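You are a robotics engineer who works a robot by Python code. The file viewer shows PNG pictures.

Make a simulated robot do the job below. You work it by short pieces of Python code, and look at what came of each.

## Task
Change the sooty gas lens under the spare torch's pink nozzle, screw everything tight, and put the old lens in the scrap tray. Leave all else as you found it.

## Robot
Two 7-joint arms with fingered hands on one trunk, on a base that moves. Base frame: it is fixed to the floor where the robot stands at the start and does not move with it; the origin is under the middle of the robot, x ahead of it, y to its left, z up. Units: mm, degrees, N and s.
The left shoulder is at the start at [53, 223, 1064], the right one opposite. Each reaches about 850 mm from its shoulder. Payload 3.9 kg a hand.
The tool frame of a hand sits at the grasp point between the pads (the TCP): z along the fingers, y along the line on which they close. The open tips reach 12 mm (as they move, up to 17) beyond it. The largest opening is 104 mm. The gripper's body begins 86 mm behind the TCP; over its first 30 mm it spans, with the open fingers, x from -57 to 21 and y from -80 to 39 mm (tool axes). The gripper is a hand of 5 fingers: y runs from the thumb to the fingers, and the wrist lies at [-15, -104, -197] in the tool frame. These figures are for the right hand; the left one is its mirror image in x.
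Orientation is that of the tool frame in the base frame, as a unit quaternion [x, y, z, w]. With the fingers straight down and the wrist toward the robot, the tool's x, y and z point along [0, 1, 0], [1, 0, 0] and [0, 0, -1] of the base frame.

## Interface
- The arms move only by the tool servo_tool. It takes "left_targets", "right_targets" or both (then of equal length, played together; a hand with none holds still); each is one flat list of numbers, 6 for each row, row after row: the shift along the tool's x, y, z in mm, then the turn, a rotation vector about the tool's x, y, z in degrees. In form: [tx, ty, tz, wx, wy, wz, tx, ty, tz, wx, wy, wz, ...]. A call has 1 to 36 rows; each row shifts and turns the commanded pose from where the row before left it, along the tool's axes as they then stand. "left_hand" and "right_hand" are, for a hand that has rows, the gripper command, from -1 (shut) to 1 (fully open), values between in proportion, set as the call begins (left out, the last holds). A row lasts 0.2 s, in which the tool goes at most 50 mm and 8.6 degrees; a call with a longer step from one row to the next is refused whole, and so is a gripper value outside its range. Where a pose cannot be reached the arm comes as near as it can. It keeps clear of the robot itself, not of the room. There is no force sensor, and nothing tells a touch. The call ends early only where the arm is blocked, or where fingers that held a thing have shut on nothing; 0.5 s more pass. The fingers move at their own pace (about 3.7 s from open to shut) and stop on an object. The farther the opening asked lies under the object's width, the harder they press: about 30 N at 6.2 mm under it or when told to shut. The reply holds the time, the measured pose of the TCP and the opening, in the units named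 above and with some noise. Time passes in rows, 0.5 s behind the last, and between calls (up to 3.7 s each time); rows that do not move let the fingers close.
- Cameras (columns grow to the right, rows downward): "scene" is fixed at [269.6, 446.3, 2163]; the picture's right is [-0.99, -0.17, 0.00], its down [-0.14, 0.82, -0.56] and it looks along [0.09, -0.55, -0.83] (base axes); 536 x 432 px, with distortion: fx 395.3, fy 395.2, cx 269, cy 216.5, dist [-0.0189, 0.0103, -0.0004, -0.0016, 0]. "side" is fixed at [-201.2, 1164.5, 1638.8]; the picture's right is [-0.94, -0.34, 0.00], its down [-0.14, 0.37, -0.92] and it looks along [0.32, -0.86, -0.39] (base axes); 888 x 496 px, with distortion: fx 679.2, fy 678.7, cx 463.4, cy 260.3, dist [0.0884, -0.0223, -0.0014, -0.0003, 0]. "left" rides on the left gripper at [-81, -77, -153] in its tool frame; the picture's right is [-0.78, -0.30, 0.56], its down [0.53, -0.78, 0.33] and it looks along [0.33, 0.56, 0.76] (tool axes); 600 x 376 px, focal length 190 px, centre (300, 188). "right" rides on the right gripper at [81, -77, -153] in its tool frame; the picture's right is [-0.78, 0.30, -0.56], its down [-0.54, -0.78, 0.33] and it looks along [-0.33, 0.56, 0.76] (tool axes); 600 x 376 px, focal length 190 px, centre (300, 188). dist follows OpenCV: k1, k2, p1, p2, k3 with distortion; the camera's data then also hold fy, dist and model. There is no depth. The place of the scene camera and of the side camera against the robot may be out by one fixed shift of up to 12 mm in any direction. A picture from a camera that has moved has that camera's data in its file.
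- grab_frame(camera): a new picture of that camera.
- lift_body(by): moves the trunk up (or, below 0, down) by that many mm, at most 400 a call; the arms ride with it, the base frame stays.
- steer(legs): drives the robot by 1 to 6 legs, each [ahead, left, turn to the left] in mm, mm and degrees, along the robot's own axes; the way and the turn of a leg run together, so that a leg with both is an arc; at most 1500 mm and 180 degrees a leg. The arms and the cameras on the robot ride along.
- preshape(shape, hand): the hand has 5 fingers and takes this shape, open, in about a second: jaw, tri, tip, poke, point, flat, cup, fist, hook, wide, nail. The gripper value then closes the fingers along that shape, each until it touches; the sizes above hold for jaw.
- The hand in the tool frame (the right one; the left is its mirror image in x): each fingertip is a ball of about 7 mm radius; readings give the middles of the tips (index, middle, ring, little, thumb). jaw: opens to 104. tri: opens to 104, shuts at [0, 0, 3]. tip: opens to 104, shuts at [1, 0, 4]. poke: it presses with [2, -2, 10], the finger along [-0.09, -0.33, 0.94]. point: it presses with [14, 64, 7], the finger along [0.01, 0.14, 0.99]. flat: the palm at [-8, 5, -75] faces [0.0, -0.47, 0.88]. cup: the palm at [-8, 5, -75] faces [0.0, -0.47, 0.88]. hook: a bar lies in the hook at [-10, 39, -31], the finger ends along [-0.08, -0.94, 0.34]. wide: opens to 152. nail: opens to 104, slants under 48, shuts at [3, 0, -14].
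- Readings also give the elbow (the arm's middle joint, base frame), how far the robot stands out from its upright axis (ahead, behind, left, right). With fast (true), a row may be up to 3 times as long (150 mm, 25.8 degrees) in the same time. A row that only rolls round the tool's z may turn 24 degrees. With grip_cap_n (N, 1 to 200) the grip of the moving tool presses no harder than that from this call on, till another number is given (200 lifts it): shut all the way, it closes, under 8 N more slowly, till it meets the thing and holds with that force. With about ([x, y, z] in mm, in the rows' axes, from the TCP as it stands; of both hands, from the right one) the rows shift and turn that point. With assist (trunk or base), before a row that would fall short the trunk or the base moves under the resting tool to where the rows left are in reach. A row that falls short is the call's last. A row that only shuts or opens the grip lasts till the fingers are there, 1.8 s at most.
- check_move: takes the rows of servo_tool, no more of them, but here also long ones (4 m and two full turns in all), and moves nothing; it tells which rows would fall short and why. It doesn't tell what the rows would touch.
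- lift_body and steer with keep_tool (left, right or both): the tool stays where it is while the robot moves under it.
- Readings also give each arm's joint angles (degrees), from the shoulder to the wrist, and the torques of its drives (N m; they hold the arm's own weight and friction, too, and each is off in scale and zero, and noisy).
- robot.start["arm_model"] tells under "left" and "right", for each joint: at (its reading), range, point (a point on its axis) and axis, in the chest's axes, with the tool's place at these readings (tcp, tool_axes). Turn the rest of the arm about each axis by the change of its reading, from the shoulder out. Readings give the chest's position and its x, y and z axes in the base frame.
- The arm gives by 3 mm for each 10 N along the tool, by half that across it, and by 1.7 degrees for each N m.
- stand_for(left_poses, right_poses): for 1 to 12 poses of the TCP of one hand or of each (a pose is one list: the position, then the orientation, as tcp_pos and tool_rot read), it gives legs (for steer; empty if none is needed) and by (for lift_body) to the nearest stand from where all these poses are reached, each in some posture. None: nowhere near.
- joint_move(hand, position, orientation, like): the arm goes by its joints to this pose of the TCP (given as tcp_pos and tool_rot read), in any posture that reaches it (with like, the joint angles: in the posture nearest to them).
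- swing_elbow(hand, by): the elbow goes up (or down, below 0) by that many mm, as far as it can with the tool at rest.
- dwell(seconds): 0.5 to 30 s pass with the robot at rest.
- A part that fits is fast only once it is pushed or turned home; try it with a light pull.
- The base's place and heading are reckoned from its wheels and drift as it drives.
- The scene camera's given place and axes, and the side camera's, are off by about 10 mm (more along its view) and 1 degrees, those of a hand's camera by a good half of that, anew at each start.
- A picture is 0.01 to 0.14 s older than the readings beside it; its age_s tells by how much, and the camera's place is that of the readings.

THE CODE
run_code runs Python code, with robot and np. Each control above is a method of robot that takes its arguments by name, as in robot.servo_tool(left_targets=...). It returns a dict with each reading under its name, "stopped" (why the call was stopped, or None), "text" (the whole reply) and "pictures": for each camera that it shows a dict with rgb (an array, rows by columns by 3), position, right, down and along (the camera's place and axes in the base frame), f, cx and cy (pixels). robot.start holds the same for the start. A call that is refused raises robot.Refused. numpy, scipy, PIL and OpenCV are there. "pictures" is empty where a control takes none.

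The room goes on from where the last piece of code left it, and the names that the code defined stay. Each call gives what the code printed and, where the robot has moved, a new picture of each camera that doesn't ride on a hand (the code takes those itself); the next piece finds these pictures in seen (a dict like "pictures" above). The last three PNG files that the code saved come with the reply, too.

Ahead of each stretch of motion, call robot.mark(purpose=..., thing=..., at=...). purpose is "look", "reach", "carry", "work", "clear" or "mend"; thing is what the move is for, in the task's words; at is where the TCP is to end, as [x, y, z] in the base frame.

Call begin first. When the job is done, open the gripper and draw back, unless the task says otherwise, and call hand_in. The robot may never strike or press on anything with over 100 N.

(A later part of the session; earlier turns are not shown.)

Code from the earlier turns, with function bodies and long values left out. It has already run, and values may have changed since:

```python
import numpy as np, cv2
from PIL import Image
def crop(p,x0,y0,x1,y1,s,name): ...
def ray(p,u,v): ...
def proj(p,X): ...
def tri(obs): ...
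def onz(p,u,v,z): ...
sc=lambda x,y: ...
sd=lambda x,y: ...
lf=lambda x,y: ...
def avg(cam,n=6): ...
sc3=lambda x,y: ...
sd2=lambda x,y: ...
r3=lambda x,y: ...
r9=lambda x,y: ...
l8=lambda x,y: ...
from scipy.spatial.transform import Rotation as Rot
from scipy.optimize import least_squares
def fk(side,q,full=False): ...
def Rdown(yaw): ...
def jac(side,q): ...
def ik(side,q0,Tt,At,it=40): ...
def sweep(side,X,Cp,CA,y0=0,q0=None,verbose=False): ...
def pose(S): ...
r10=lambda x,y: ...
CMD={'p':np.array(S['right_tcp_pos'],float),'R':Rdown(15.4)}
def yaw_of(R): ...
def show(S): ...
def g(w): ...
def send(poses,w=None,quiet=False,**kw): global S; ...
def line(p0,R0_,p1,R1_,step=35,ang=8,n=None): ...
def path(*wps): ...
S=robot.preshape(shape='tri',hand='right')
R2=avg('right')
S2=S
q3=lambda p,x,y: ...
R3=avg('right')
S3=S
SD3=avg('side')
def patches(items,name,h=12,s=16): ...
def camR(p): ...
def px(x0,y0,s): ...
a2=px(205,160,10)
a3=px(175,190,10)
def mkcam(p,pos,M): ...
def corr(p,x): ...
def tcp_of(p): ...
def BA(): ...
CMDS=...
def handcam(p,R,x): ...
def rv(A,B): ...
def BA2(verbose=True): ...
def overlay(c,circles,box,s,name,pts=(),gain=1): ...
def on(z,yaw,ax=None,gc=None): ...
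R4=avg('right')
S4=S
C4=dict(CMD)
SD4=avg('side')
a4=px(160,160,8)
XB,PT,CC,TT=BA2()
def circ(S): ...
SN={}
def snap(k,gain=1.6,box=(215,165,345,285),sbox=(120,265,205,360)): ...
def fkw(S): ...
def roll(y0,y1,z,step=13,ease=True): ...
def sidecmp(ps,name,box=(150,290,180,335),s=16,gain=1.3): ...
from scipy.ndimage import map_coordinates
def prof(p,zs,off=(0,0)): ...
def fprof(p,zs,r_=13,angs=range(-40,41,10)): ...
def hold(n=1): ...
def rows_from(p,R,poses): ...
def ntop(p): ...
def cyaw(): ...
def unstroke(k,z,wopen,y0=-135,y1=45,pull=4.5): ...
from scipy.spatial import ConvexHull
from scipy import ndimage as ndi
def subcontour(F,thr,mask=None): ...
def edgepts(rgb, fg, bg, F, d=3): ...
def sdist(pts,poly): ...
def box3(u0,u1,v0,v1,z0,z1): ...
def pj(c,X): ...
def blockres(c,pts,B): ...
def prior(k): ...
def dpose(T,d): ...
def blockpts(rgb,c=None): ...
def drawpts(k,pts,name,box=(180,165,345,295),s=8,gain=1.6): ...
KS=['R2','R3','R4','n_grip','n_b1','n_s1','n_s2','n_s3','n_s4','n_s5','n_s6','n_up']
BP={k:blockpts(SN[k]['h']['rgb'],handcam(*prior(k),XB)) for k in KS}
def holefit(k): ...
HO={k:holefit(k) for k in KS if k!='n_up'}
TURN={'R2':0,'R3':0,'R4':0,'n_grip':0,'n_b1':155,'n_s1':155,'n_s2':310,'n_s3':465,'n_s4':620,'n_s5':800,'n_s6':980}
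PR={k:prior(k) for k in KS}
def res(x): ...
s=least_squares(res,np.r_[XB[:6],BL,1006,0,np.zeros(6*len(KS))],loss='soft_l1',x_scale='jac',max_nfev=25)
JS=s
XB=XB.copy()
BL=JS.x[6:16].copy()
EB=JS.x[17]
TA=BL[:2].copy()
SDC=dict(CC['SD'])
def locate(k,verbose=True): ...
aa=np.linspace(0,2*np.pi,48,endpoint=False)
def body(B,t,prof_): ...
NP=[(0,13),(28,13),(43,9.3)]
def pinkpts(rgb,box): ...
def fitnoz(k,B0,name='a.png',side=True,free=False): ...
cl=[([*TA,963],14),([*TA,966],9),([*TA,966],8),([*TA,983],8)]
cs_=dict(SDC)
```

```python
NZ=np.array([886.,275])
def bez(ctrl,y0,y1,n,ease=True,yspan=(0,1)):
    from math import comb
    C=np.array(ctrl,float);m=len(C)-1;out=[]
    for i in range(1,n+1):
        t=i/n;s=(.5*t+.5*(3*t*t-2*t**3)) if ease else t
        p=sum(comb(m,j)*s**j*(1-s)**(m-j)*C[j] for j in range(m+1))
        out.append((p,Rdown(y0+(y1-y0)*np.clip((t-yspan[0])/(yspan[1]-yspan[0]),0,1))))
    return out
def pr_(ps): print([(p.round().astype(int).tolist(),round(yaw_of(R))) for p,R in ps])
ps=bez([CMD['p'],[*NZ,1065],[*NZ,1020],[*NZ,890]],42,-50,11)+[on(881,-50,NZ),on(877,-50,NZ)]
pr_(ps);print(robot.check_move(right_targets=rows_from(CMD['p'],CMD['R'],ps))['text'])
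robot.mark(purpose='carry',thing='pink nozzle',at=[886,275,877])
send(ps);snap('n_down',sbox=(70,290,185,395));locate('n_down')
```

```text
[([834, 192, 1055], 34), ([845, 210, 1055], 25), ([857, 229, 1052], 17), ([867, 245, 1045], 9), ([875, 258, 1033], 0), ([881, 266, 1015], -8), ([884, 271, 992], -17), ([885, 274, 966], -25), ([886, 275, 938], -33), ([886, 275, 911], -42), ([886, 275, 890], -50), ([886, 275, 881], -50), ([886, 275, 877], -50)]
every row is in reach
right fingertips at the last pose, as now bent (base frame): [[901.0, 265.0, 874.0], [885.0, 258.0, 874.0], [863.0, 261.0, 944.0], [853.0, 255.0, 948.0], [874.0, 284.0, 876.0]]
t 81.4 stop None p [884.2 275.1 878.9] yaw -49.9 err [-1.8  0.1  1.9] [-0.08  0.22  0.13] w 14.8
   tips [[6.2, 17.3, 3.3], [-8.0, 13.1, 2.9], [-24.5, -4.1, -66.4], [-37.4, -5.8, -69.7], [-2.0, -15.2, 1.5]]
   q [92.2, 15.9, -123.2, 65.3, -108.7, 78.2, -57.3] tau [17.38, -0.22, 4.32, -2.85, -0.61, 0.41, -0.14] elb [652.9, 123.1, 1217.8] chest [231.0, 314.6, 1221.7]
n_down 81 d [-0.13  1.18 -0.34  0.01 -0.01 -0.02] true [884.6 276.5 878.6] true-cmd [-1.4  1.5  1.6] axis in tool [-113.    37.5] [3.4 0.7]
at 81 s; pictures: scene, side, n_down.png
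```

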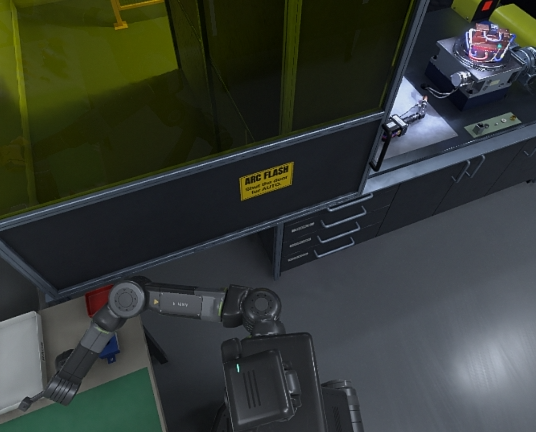

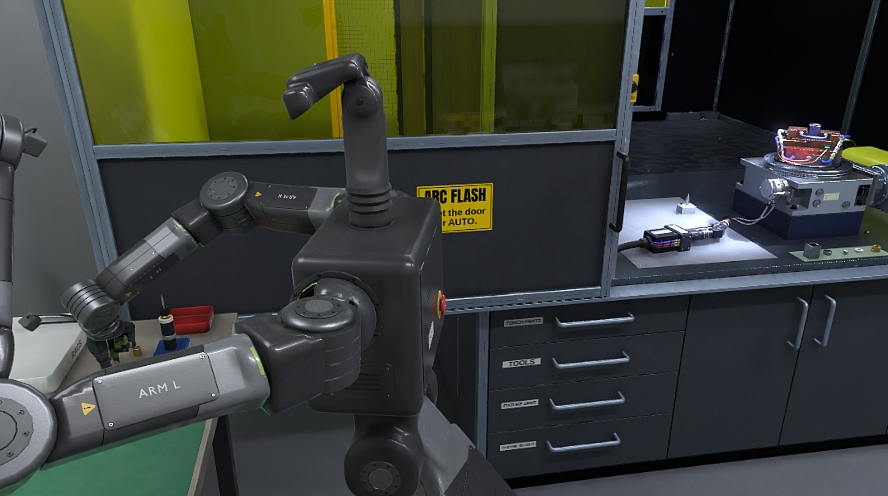

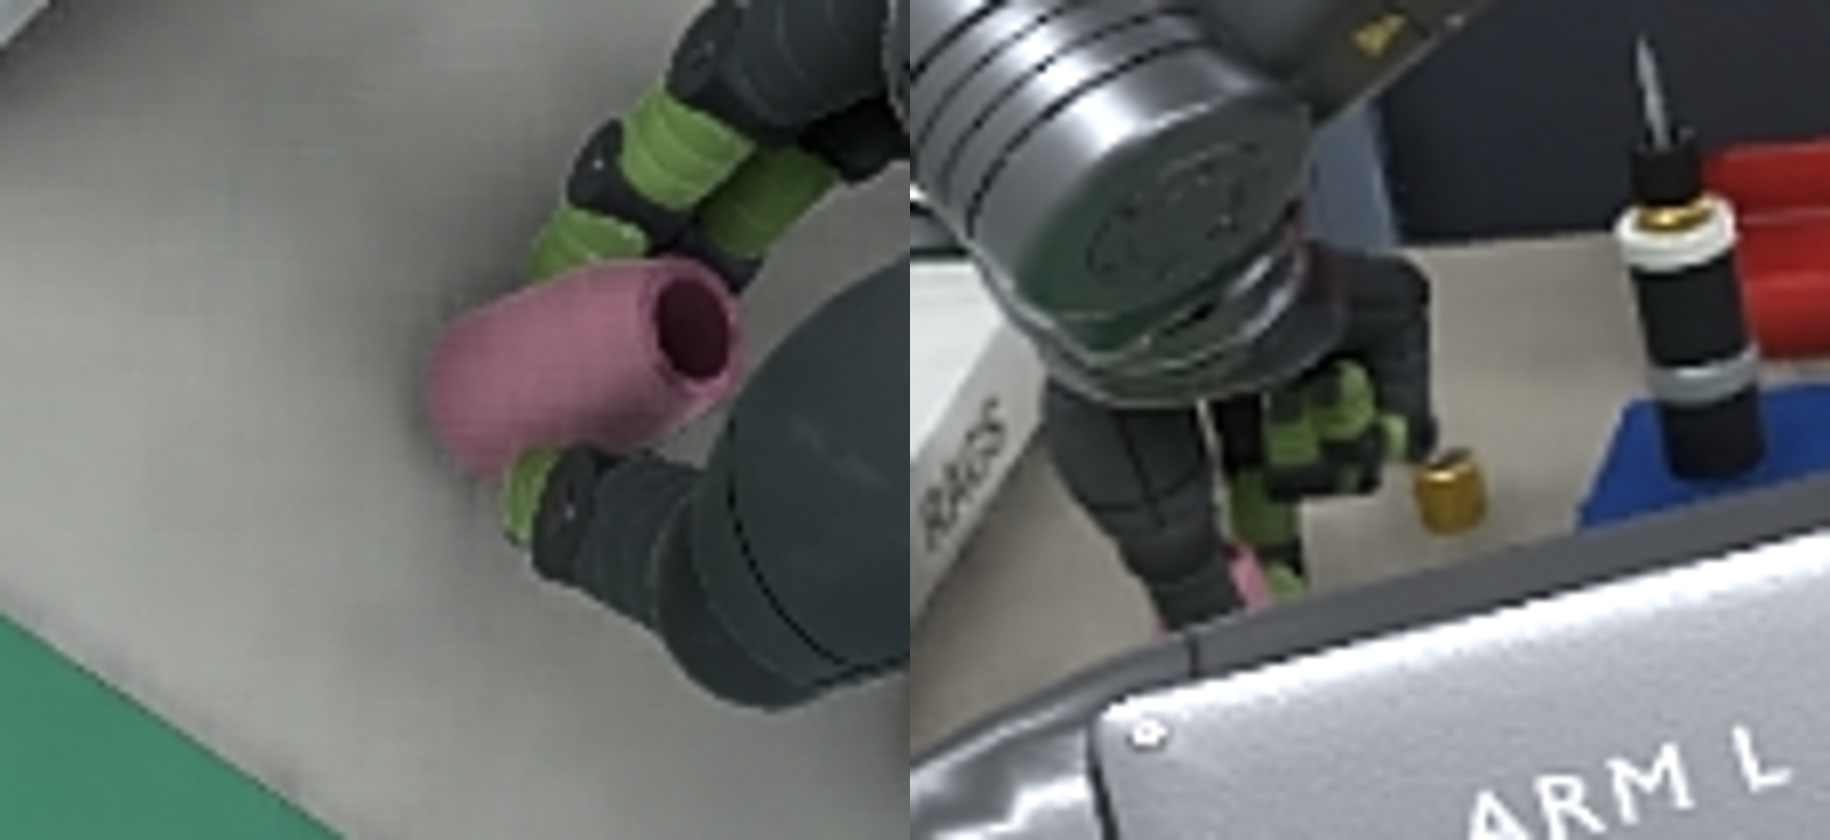

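```python
robot.mark(purpose='clear',thing='pink nozzle',at=[886,275,876])
send([on(876,-50,NZ)]*2,w=40);snap('n_rel',sbox=(70,290,185,395));x=fitnoz('n_rel',np.r_[886,276,859.4],side=False)
```

```text
t 82.9 stop None p [884.3 274.2 877.4] yaw -49.9 err [-1.7 -0.8  1.4] [-0.08  0.22  0.13] w 42.5
   tips [[8.5, 26.6, 4.2], [-9.1, 27.7, 2.9], [-25.6, -6.8, -55.8], [-35.9, -8.0, -61.8], [0.0, -28.3, 3.3]]
   q [92.1, 16.1, -123.3, 65.5, -108.8, 78.0, -57.2] tau [18.7, 0.42, 4.36, -1.59, -0.69, 0.41, -0.06] elb [657.5, 123.0, 1219.2] chest [231.5, 314.6, 1221.7]
n_rel 82 d [ 0.01  0.9  -0.45  0.01 -0.01 -0.01] true [884.6 275.2 877. ] true-cmd [-1.4  0.2  1. ] axis in tool [-112.1   36.4] [-2.   0.1]
 nozzle base [887.6 276.4 856.7] lean [-0.1 -0.5] in tool [ 3.1  1.1 20.3] med 0.27
at 83 s; pictures: scene, side, n_rel.png, a.png
```

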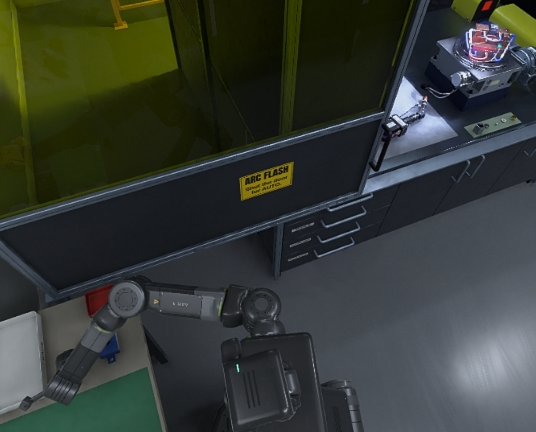

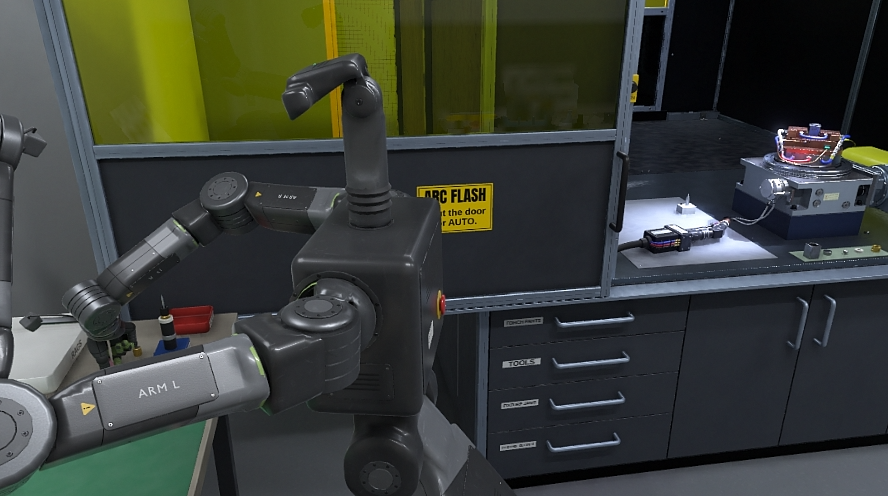

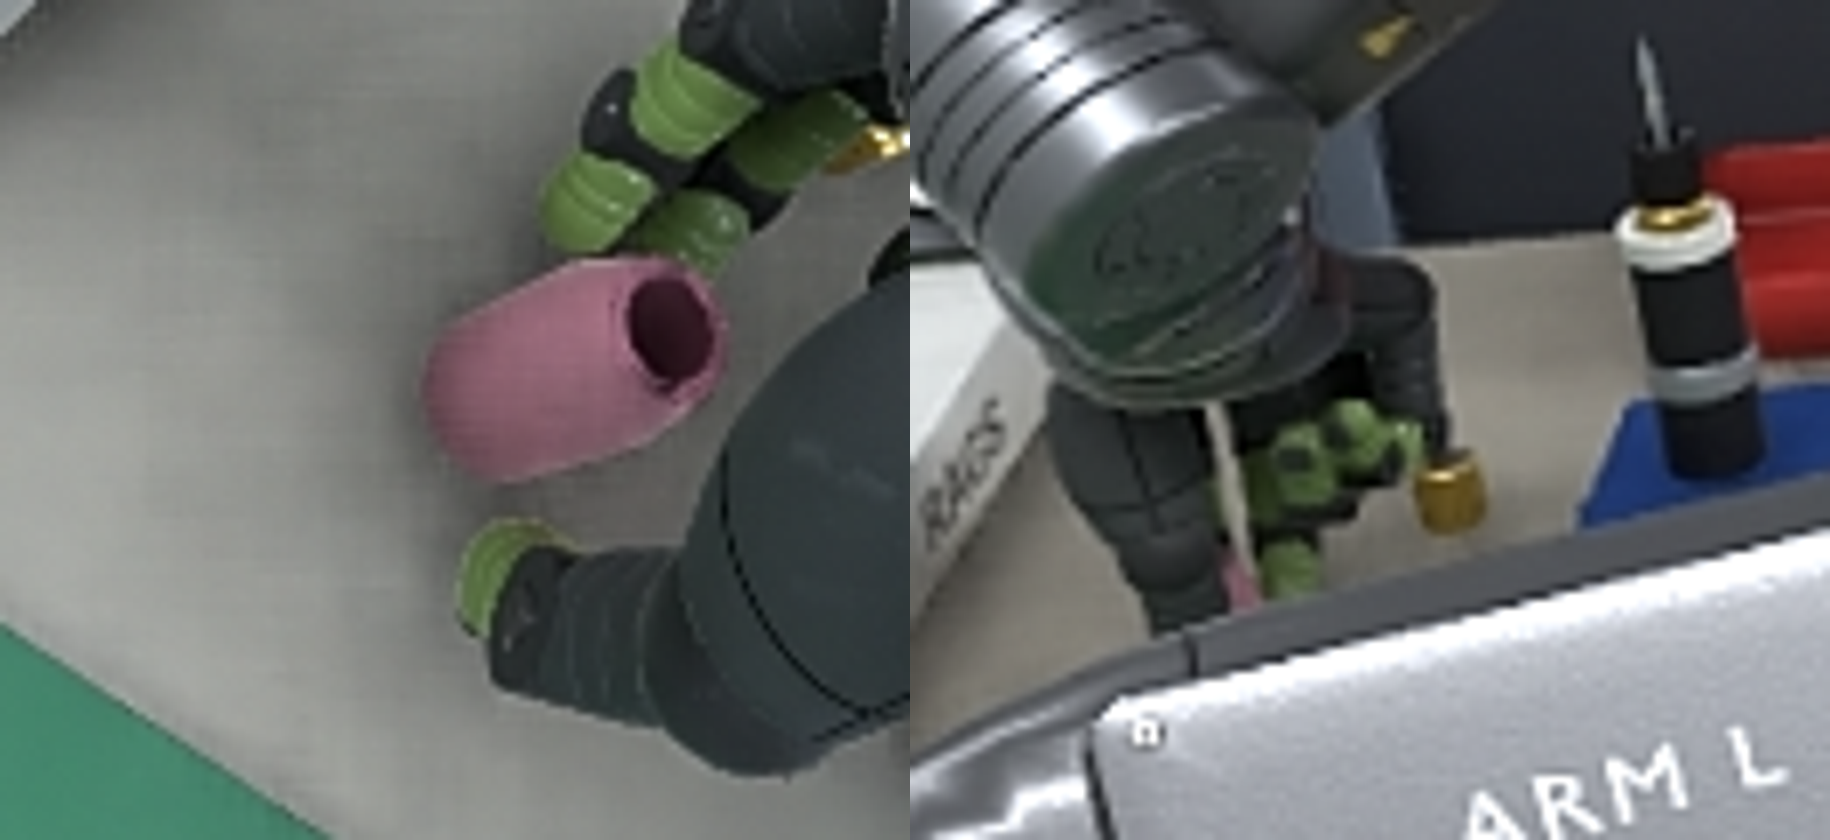

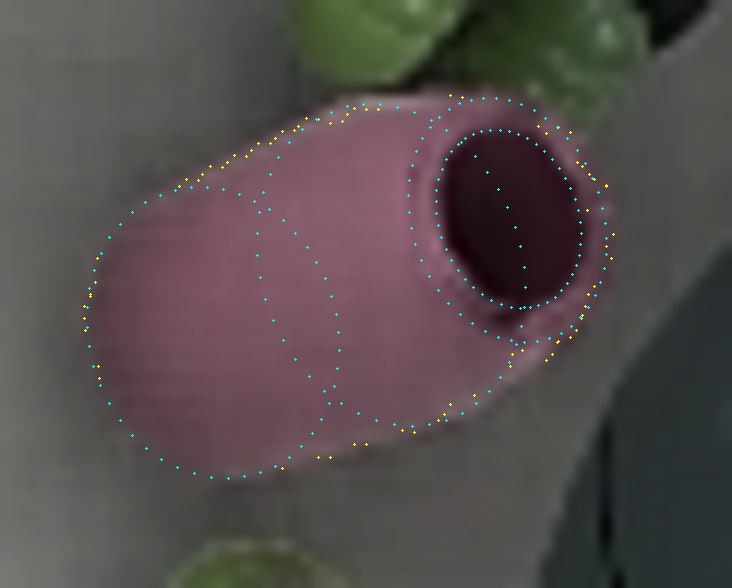

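```python
AX=np.array([823.6,175.3])
robot.mark(purpose='reach',thing='sooty gas lens',at=[823.6,175.3,980])
ps=[on(888,-50,NZ+[1,1]),on(912,-50,NZ+[2,2]),on(945,-55,NZ+[1,1])]+bez([[887,276,945],[886,275,1080],[*AX,1100],[*AX,1030]],-55,-135,10,ease=False)+[on(1008,-138),on(990,-138),on(979.7,-138)]
pr_(ps);print(robot.check_move(right_targets=rows_from(CMD['p'],CMD['R'],ps))['text'])
```

```text
[([887, 276, 888], -50), ([888, 277, 912], -50), ([887, 276, 945], -55), ([885, 273, 982], -63), ([880, 265, 1012], -71), ([873, 254, 1036], -79), ([864, 240, 1053], -87), ([855, 225, 1064], -95), ([846, 210, 1069], -103), ([837, 197, 1068], -111), ([830, 186, 1061], -119), ([825, 178, 1048], -127), ([824, 175, 1030], -135), ([824, 175, 1008], -138), ([824, 175, 990], -138), ([824, 175, 980], -138)]
every row is in reach
right fingertips at the last pose, as now bent (base frame): [[808.0, 150.0, 977.0], [795.0, 163.0, 978.0], [811.0, 198.0, 1037.0], [804.0, 207.0, 1043.0], [843.0, 193.0, 978.0]]
at 83 s; pictures: scene, side
```

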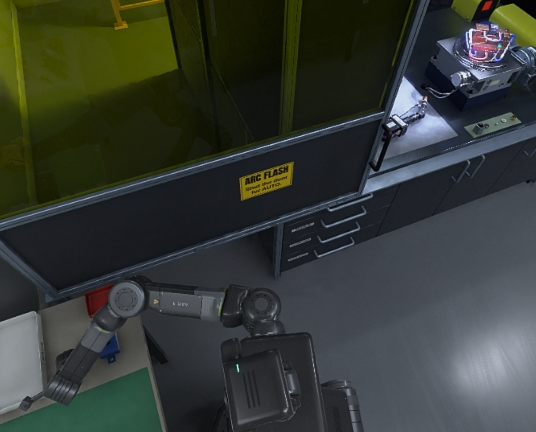

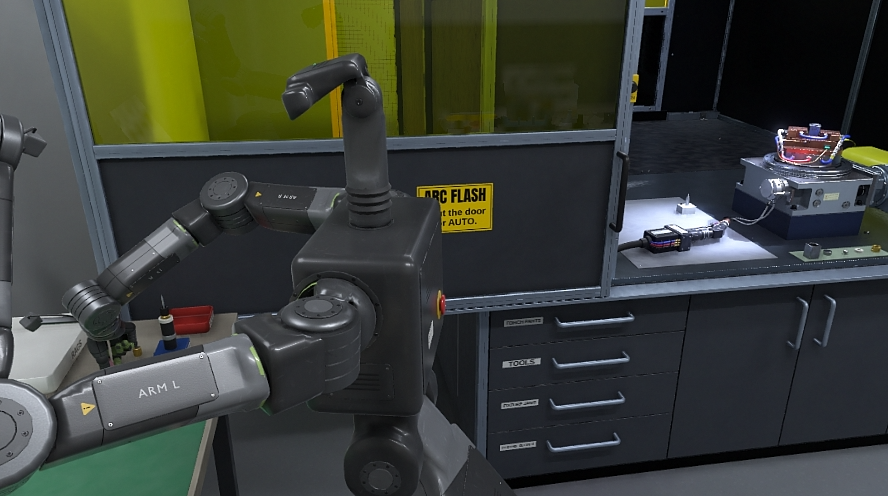

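```python
send(ps[:-3]);snap('l_above');locate('l_above')
assert not S['stopped'] and np.linalg.norm(SN['l_above']['T'][0][:2]-TA)<4
send(ps[-3:],w=28);snap('l_at',box=(230,180,330,270),sbox=(130,280,200,345),gain=2.2);locate('l_at')
overlay(SN['l_at']['cam'],[([*TA,968.5],8),([*TA,984.5],8)],(250,195,320,260),16,'a.png',gain=2.5,pts=[[*TA,1015]])
```

```text
t 86.1 stop None p [ 820.3  174.3 1030.9] yaw -135.2 err [-3.3 -1.   0.9] [-0.42  0.18 -0.18] w 42.5
   tips [[8.5, 26.6, 4.2], [-9.1, 27.7, 2.9], [-25.6, -6.8, -55.8], [-37.4, -8.1, -61.3], [0.0, -28.3, 3.3]]
   q [105.6, 23.2, -123.0, 55.8, -65.8, 113.6, -4.2] tau [18.18, -0.83, 4.48, -2.78, -0.16, 0.81, -0.17] elb [648.0, 77.6, 1290.7] chest [231.4, 313.2, 1221.0]
l_above 189 d [ 0.37 -0.65 -0.39 -0.01 -0.    0.03] true [ 821.4  173.1 1030.2] true-cmd [-2.2 -2.2  0.2] axis in tool [-0.8 -2. ] [-2.   0.1]
t 87.1 stop None p [823.2 174.  980.9] yaw -138.2 err [-0.4 -1.3  1.2] [ 0.09  0.21 -0.16] w 28.2
   tips [[7.9, 15.2, 1.2], [-8.3, 17.1, 2.4], [-24.8, -6.6, -56.4], [-36.6, -8.4, -63.2], [1.0, -14.9, 1.0]]
   q [99.8, 22.4, -122.9, 52.6, -66.2, 109.7, -2.9] tau [17.91, -1.1, 4.19, -3.02, 0.01, 0.98, -0.1] elb [651.9, 87.5, 1258.4] chest [231.3, 313.0, 1221.0]
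l_at 199 d [-0.47 -0.75 -0.49 -0.    0.02  0.05] true [823.  173.4 979.9] true-cmd [-0.6 -1.9  0.2] axis in tool [-1.7 -0.7] [-1.9  1.6]
at 87 s; pictures: scene, side, l_above.png, l_at.png, a.png
```

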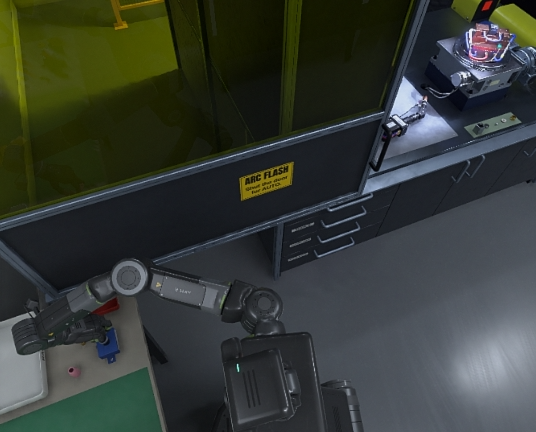

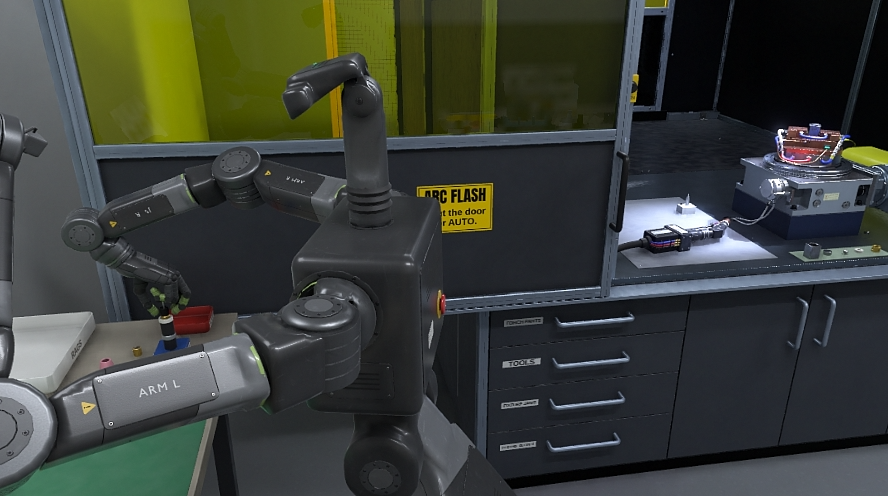

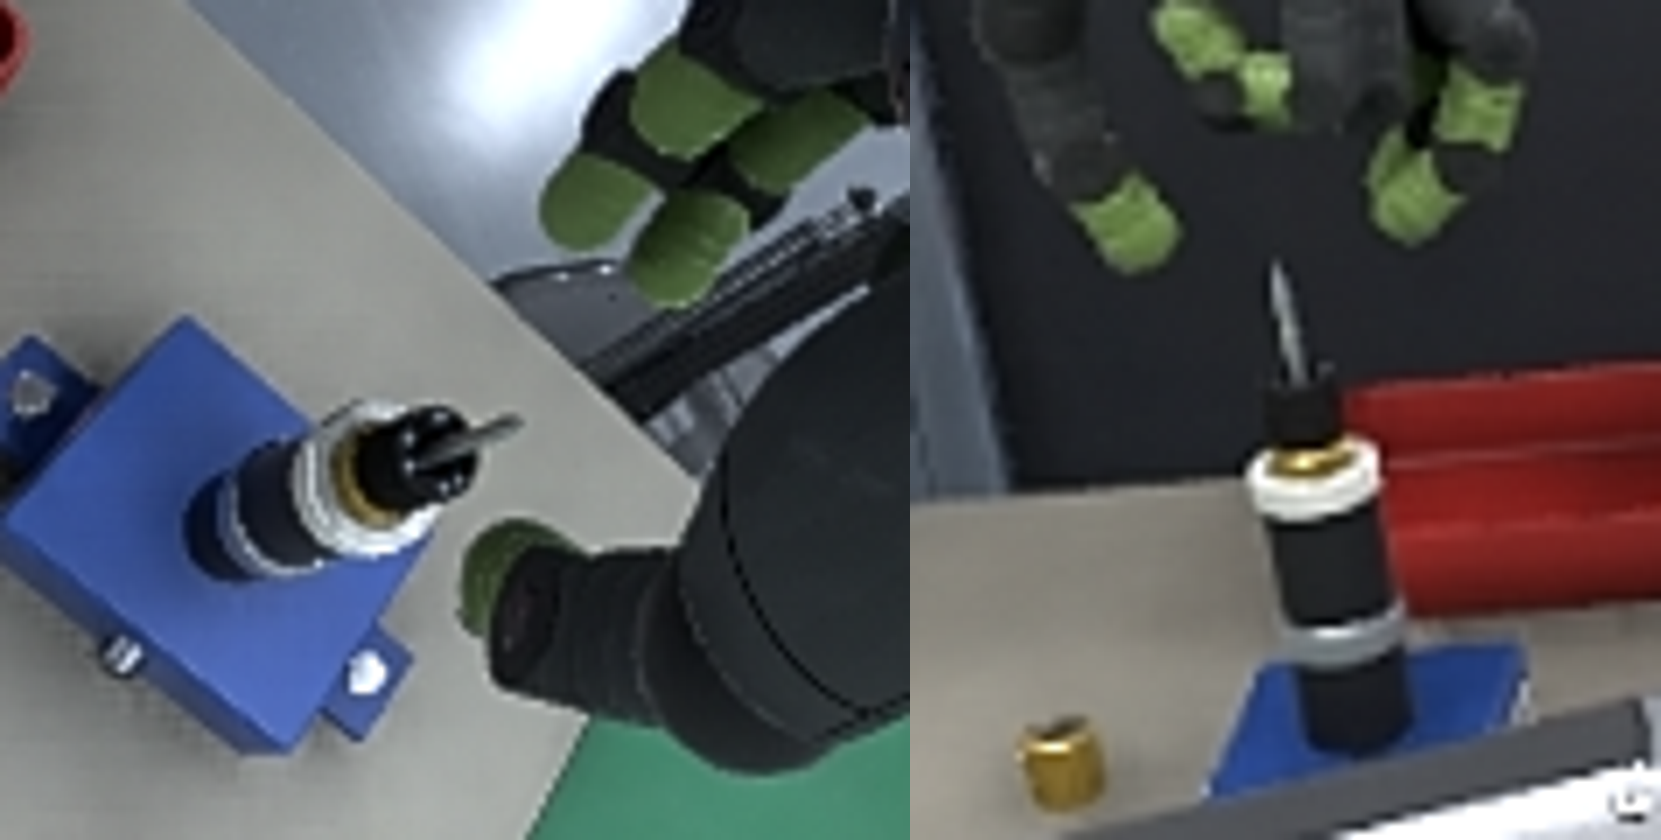

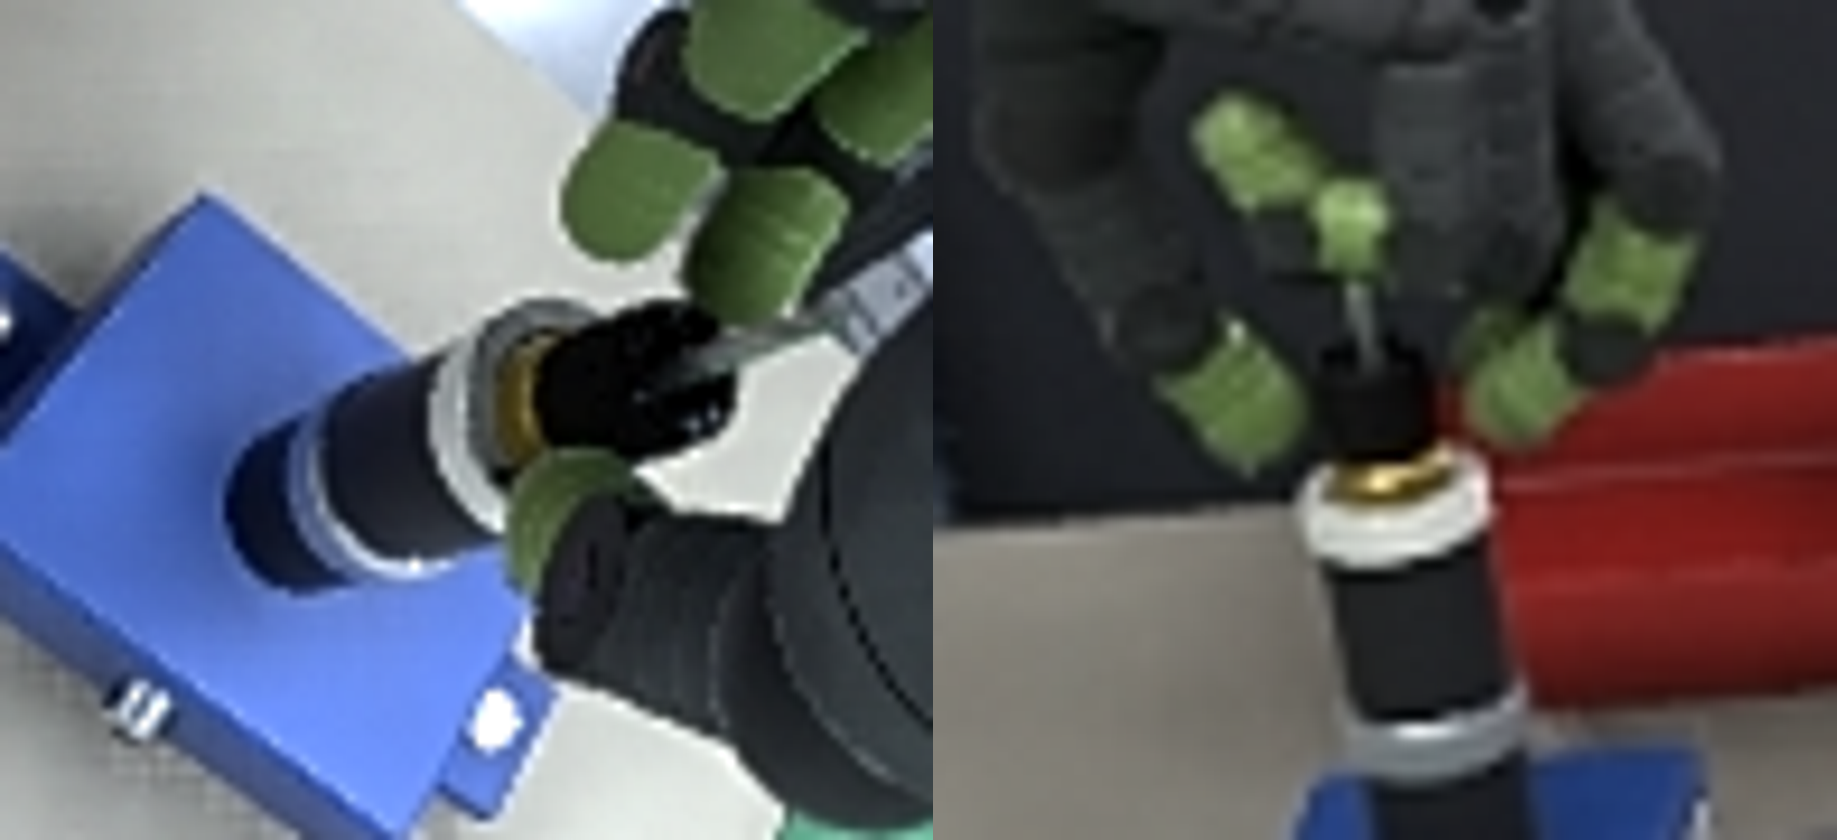

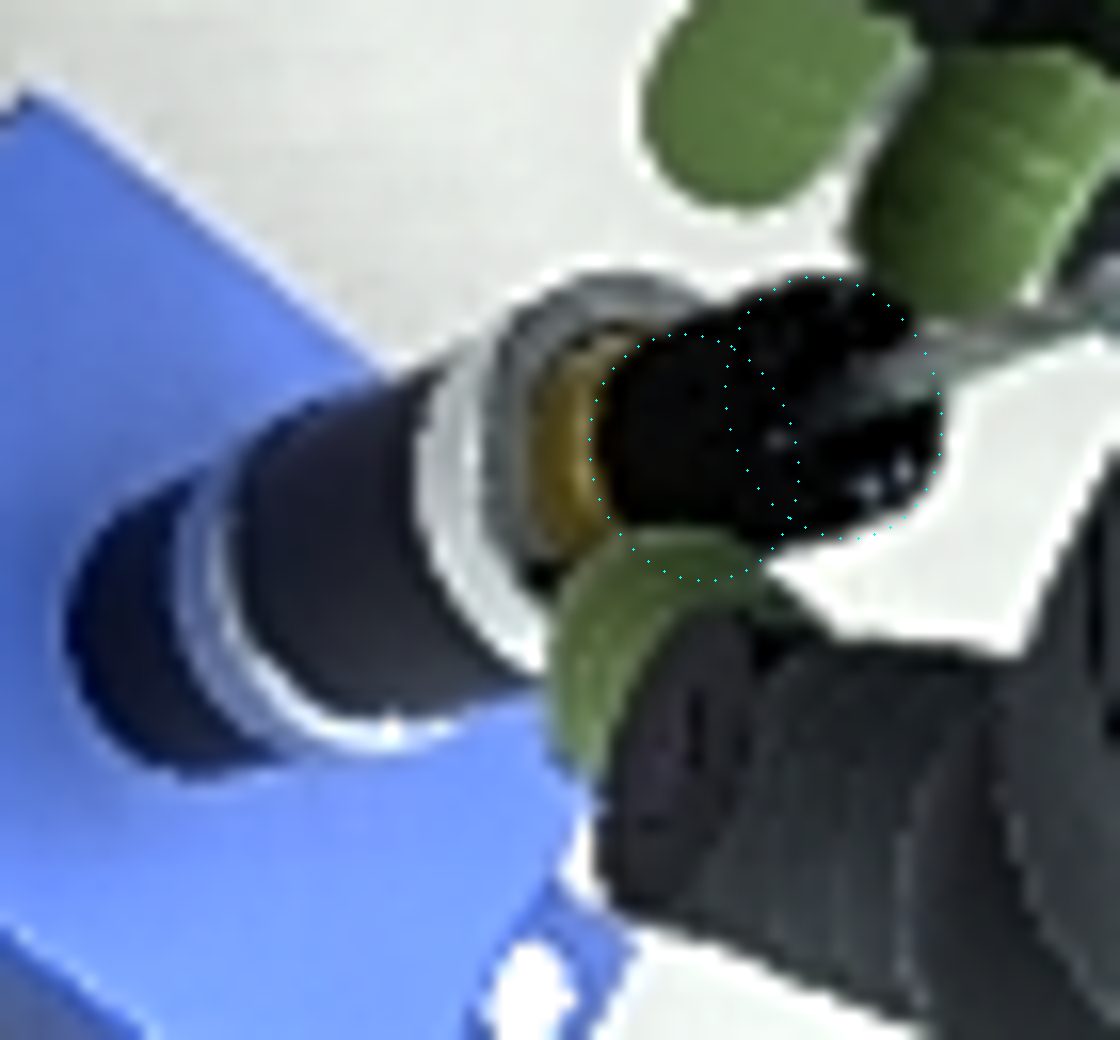

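```python
def lsnap(k): snap(k,box=(245,185,325,260),sbox=(135,285,195,340),gain=2.2);return locate(k)
send(hold(),w=0);print(circ(S));lsnap('l_g1');
```

```text
t 88.9 stop None p [825.4 173.2 981.2] yaw -138.2 err [ 1.8 -2.1  1.5] [-0.01  0.26 -0.16] w 5.4
   tips [[9.5, 0.7, 2.0], [-9.7, 9.8, 3.9], [-24.6, -6.9, -62.4], [-36.2, -7.7, -66.7], [3.4, -11.3, 1.3]]
   q [99.8, 22.3, -123.0, 52.3, -66.3, 109.9, -3.1] tau [18.09, -1.81, 5.05, -1.6, 1.11, 0.97, -0.22] elb [651.9, 87.5, 1258.4] chest [231.2, 312.7, 1222.0]
(array([-2.9, -0.6]), np.float64(12.4))
l_g1 208 d [-1.   -1.14 -0.2  -0.    0.02  0.03] true [824.1 172.  980.2] true-cmd [ 0.5 -3.3  0.5] axis in tool [-3.5 -0.7] [-2.9 -0.6]
at 89 s; pictures: scene, side, l_g1.png
```

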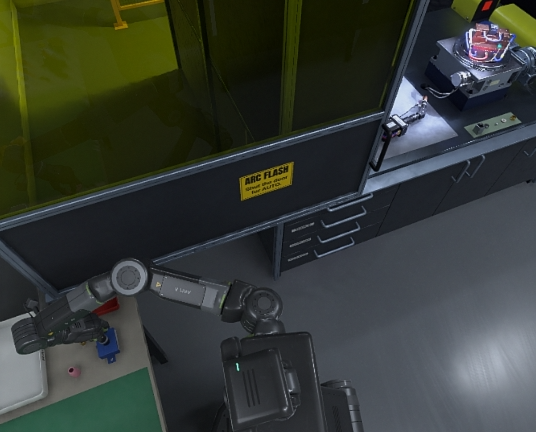

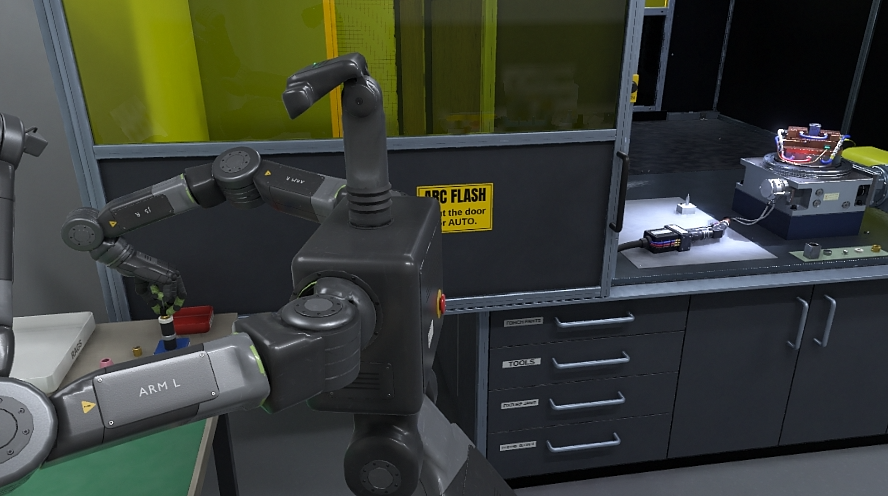

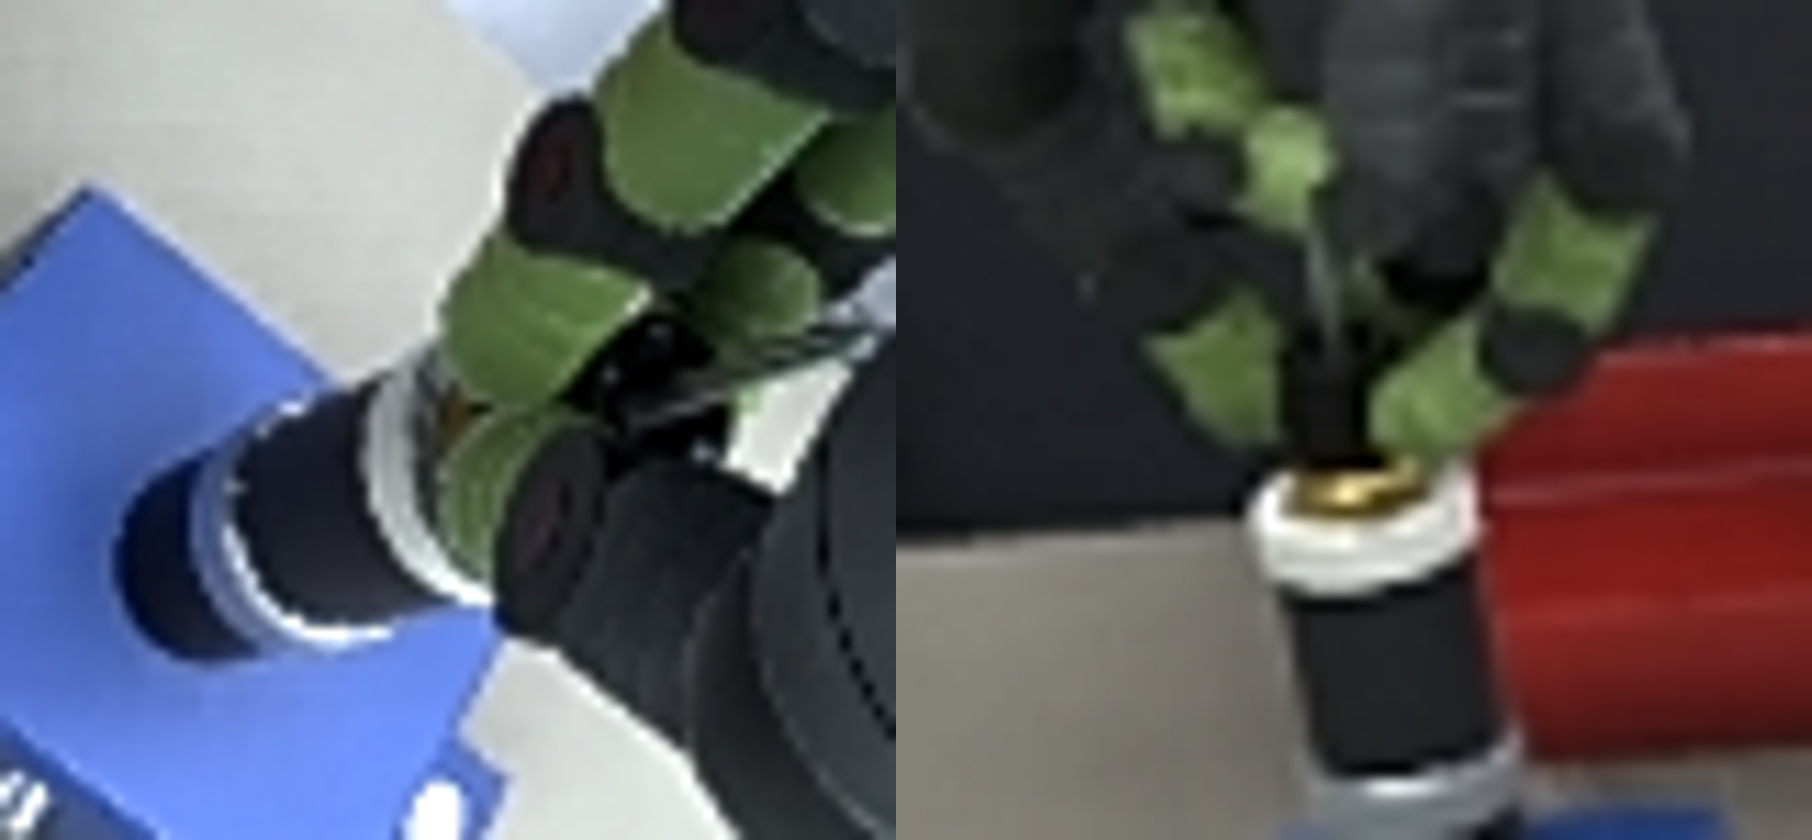

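```python
robot.mark(purpose='work',thing='sooty gas lens',at=[823.6,175.3,980])
send(roll(-138,42,979.7,14));lsnap('l_s1')
def lview(ks,name,zs=(968.5,984.5),gain=3):
    ims=[];sd=[]
    for k in ks:
        c=SN[k]['cam'];u,v=pj(c,np.r_[TA,978])[0].round().astype(int)
        ims.append(drawpts(k,[pj(c,np.vstack(body(np.r_[TA,0],(0,0),[(z,8) for z in zs])))[::2]],None,(u-22,v-18,u+22,v+18),10,gain))
        sd.append(drawpts(SN[k]['s']['rgb'],[],None,(154,302,176,324),20,gain))
    Image.fromarray(np.vstack([np.hstack(ims),np.hstack(sd)])).save(name)
lview(['l_at','l_g1','l_s1'],'a.png')
```

```text
t 92.2 stop None p [821.6 176.7 984.2] yaw 42.2 err [-2.   1.4  4.5] [0.09 0.21 0.2 ] w 0.0
   tips [[10.0, 10.5, 5.9], [-10.8, -15.5, -7.0], [-25.5, -3.6, -66.3], [-36.9, -5.7, -70.1], [13.2, 4.9, -2.9]]
   q [109.2, 62.5, -121.7, 101.8, -93.5, 37.2, -165.3] tau [10.68, -0.68, 5.52, -1.99, -0.33, 0.36, -0.33] elb [558.0, -121.4, 1264.7] chest [231.4, 314.7, 1223.4]
l_s1 171 d [ 0.24  0.03 -0.04 -0.   -0.01  0.  ] true [821.3 176.7 983.4] true-cmd [-2.3  1.4  3.7] axis in tool [-1.9 -0.3] [-2.8 -0.5]
at 92 s; pictures: scene, side, l_s1.png, a.png
```

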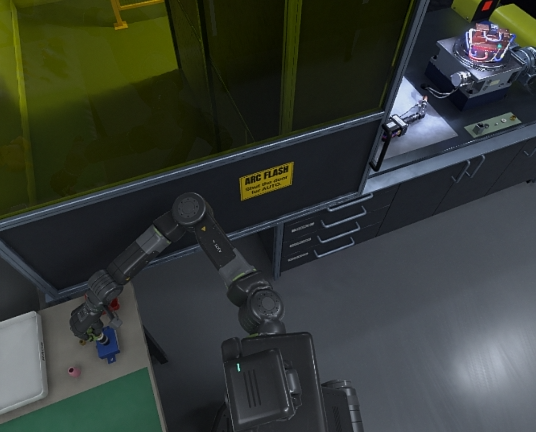

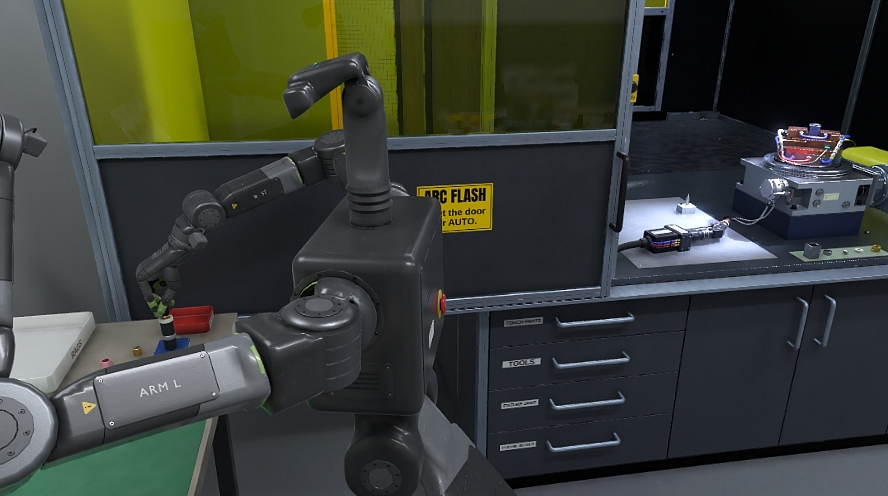

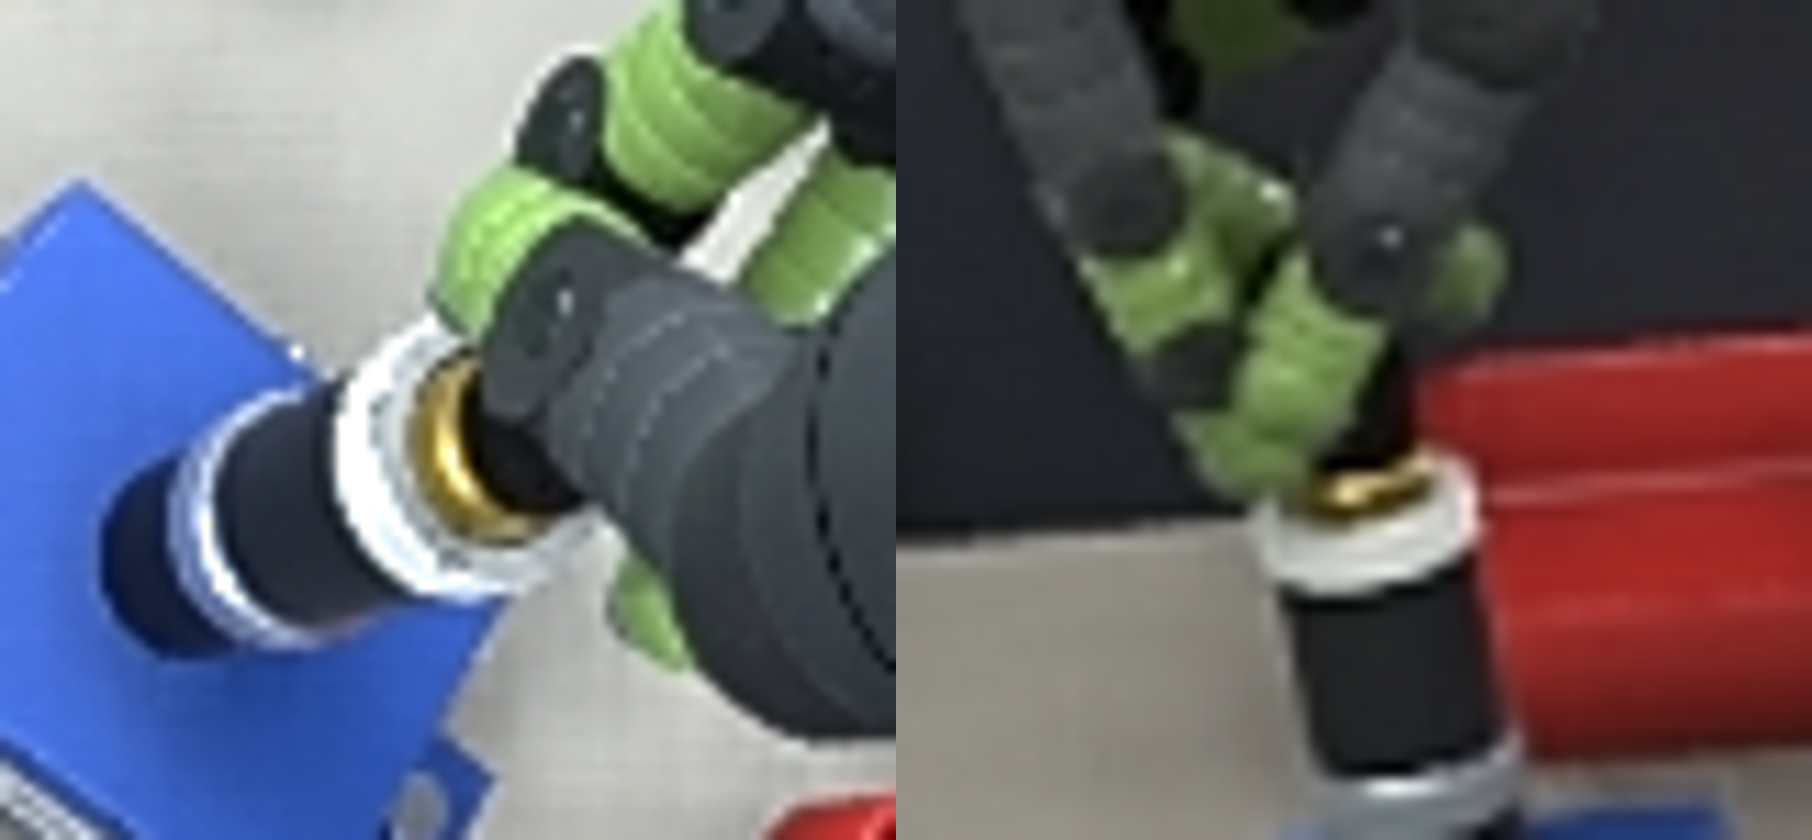

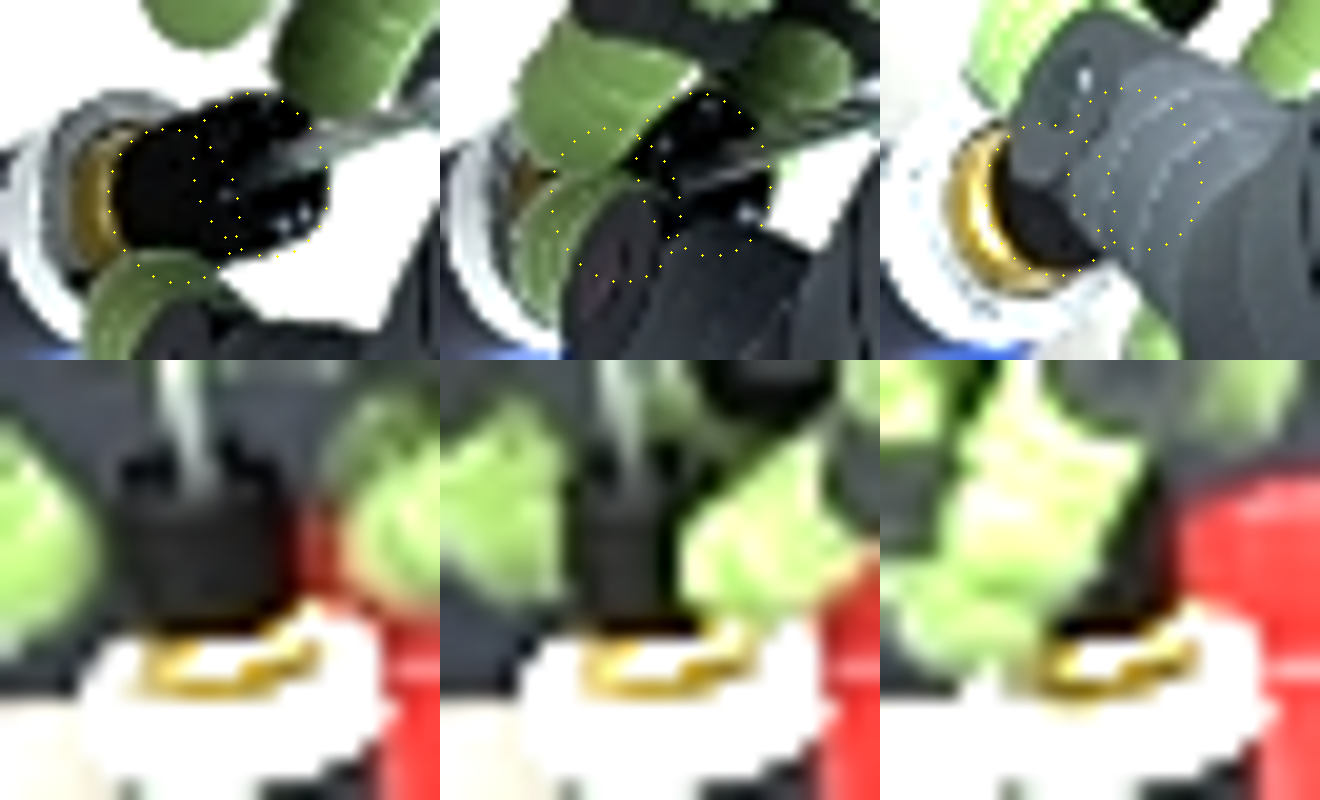

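```python
robot.mark(purpose='mend',thing='sooty gas lens',at=[823.6,175.3,980])
send(hold(),w=32);lsnap('l_o1')
def topview(k,z=984.5,R_=11,s=20,gain=4,ctr=None):
    c=SN[k]['cam'];gx,gy=np.meshgrid(np.arange(-R_,R_,1/s),np.arange(R_,-R_,-1/s));ctr=TA if ctr is None else ctr
    uv=pj(c,np.c_[gx.ravel()+ctr[0],gy.ravel()+ctr[1],np.full(gx.size,z)])
    return np.clip(np.stack([map_coordinates(c['rgb'][...,i],[uv[:,1],uv[:,0]],order=3) for i in range(3)],1).reshape(*gx.shape,3)*gain,0,255).astype(np.uint8)
Image.fromarray(np.hstack([topview(k) for k in ('n_up','l_above','l_at','l_o1')])).save('b.png')
lview(['n_up','l_at','l_o1'],'a.png')
```

```text
t 94.2 stop None p [820.3 174.2 980.1] yaw 42.0 err [-3.3 -1.1  0.4] [-0.06  0.15 -0.01] w 30.5
   tips [[8.7, 22.5, 3.5], [-7.9, 23.4, 3.0], [-24.7, -7.8, -55.3], [-36.8, -8.2, -61.9], [-0.4, -23.7, 2.6]]
   q [109.1, 62.5, -121.8, 101.9, -94.2, 37.2, -164.7] tau [12.96, -3.37, 7.24, -1.04, -0.12, -0.48, -0.02] elb [558.0, -121.4, 1264.7] chest [230.9, 312.7, 1222.7]
l_o1 147 d [-0.01 -0.22  0.17 -0.01 -0.    0.01] true [820.8 174.6 980.7] true-cmd [-2.8 -0.7  1. ] axis in tool [-0.6  1.4] [-0.8  0.4]
at 94 s; pictures: scene, side, l_o1.png, b.png, a.png
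```

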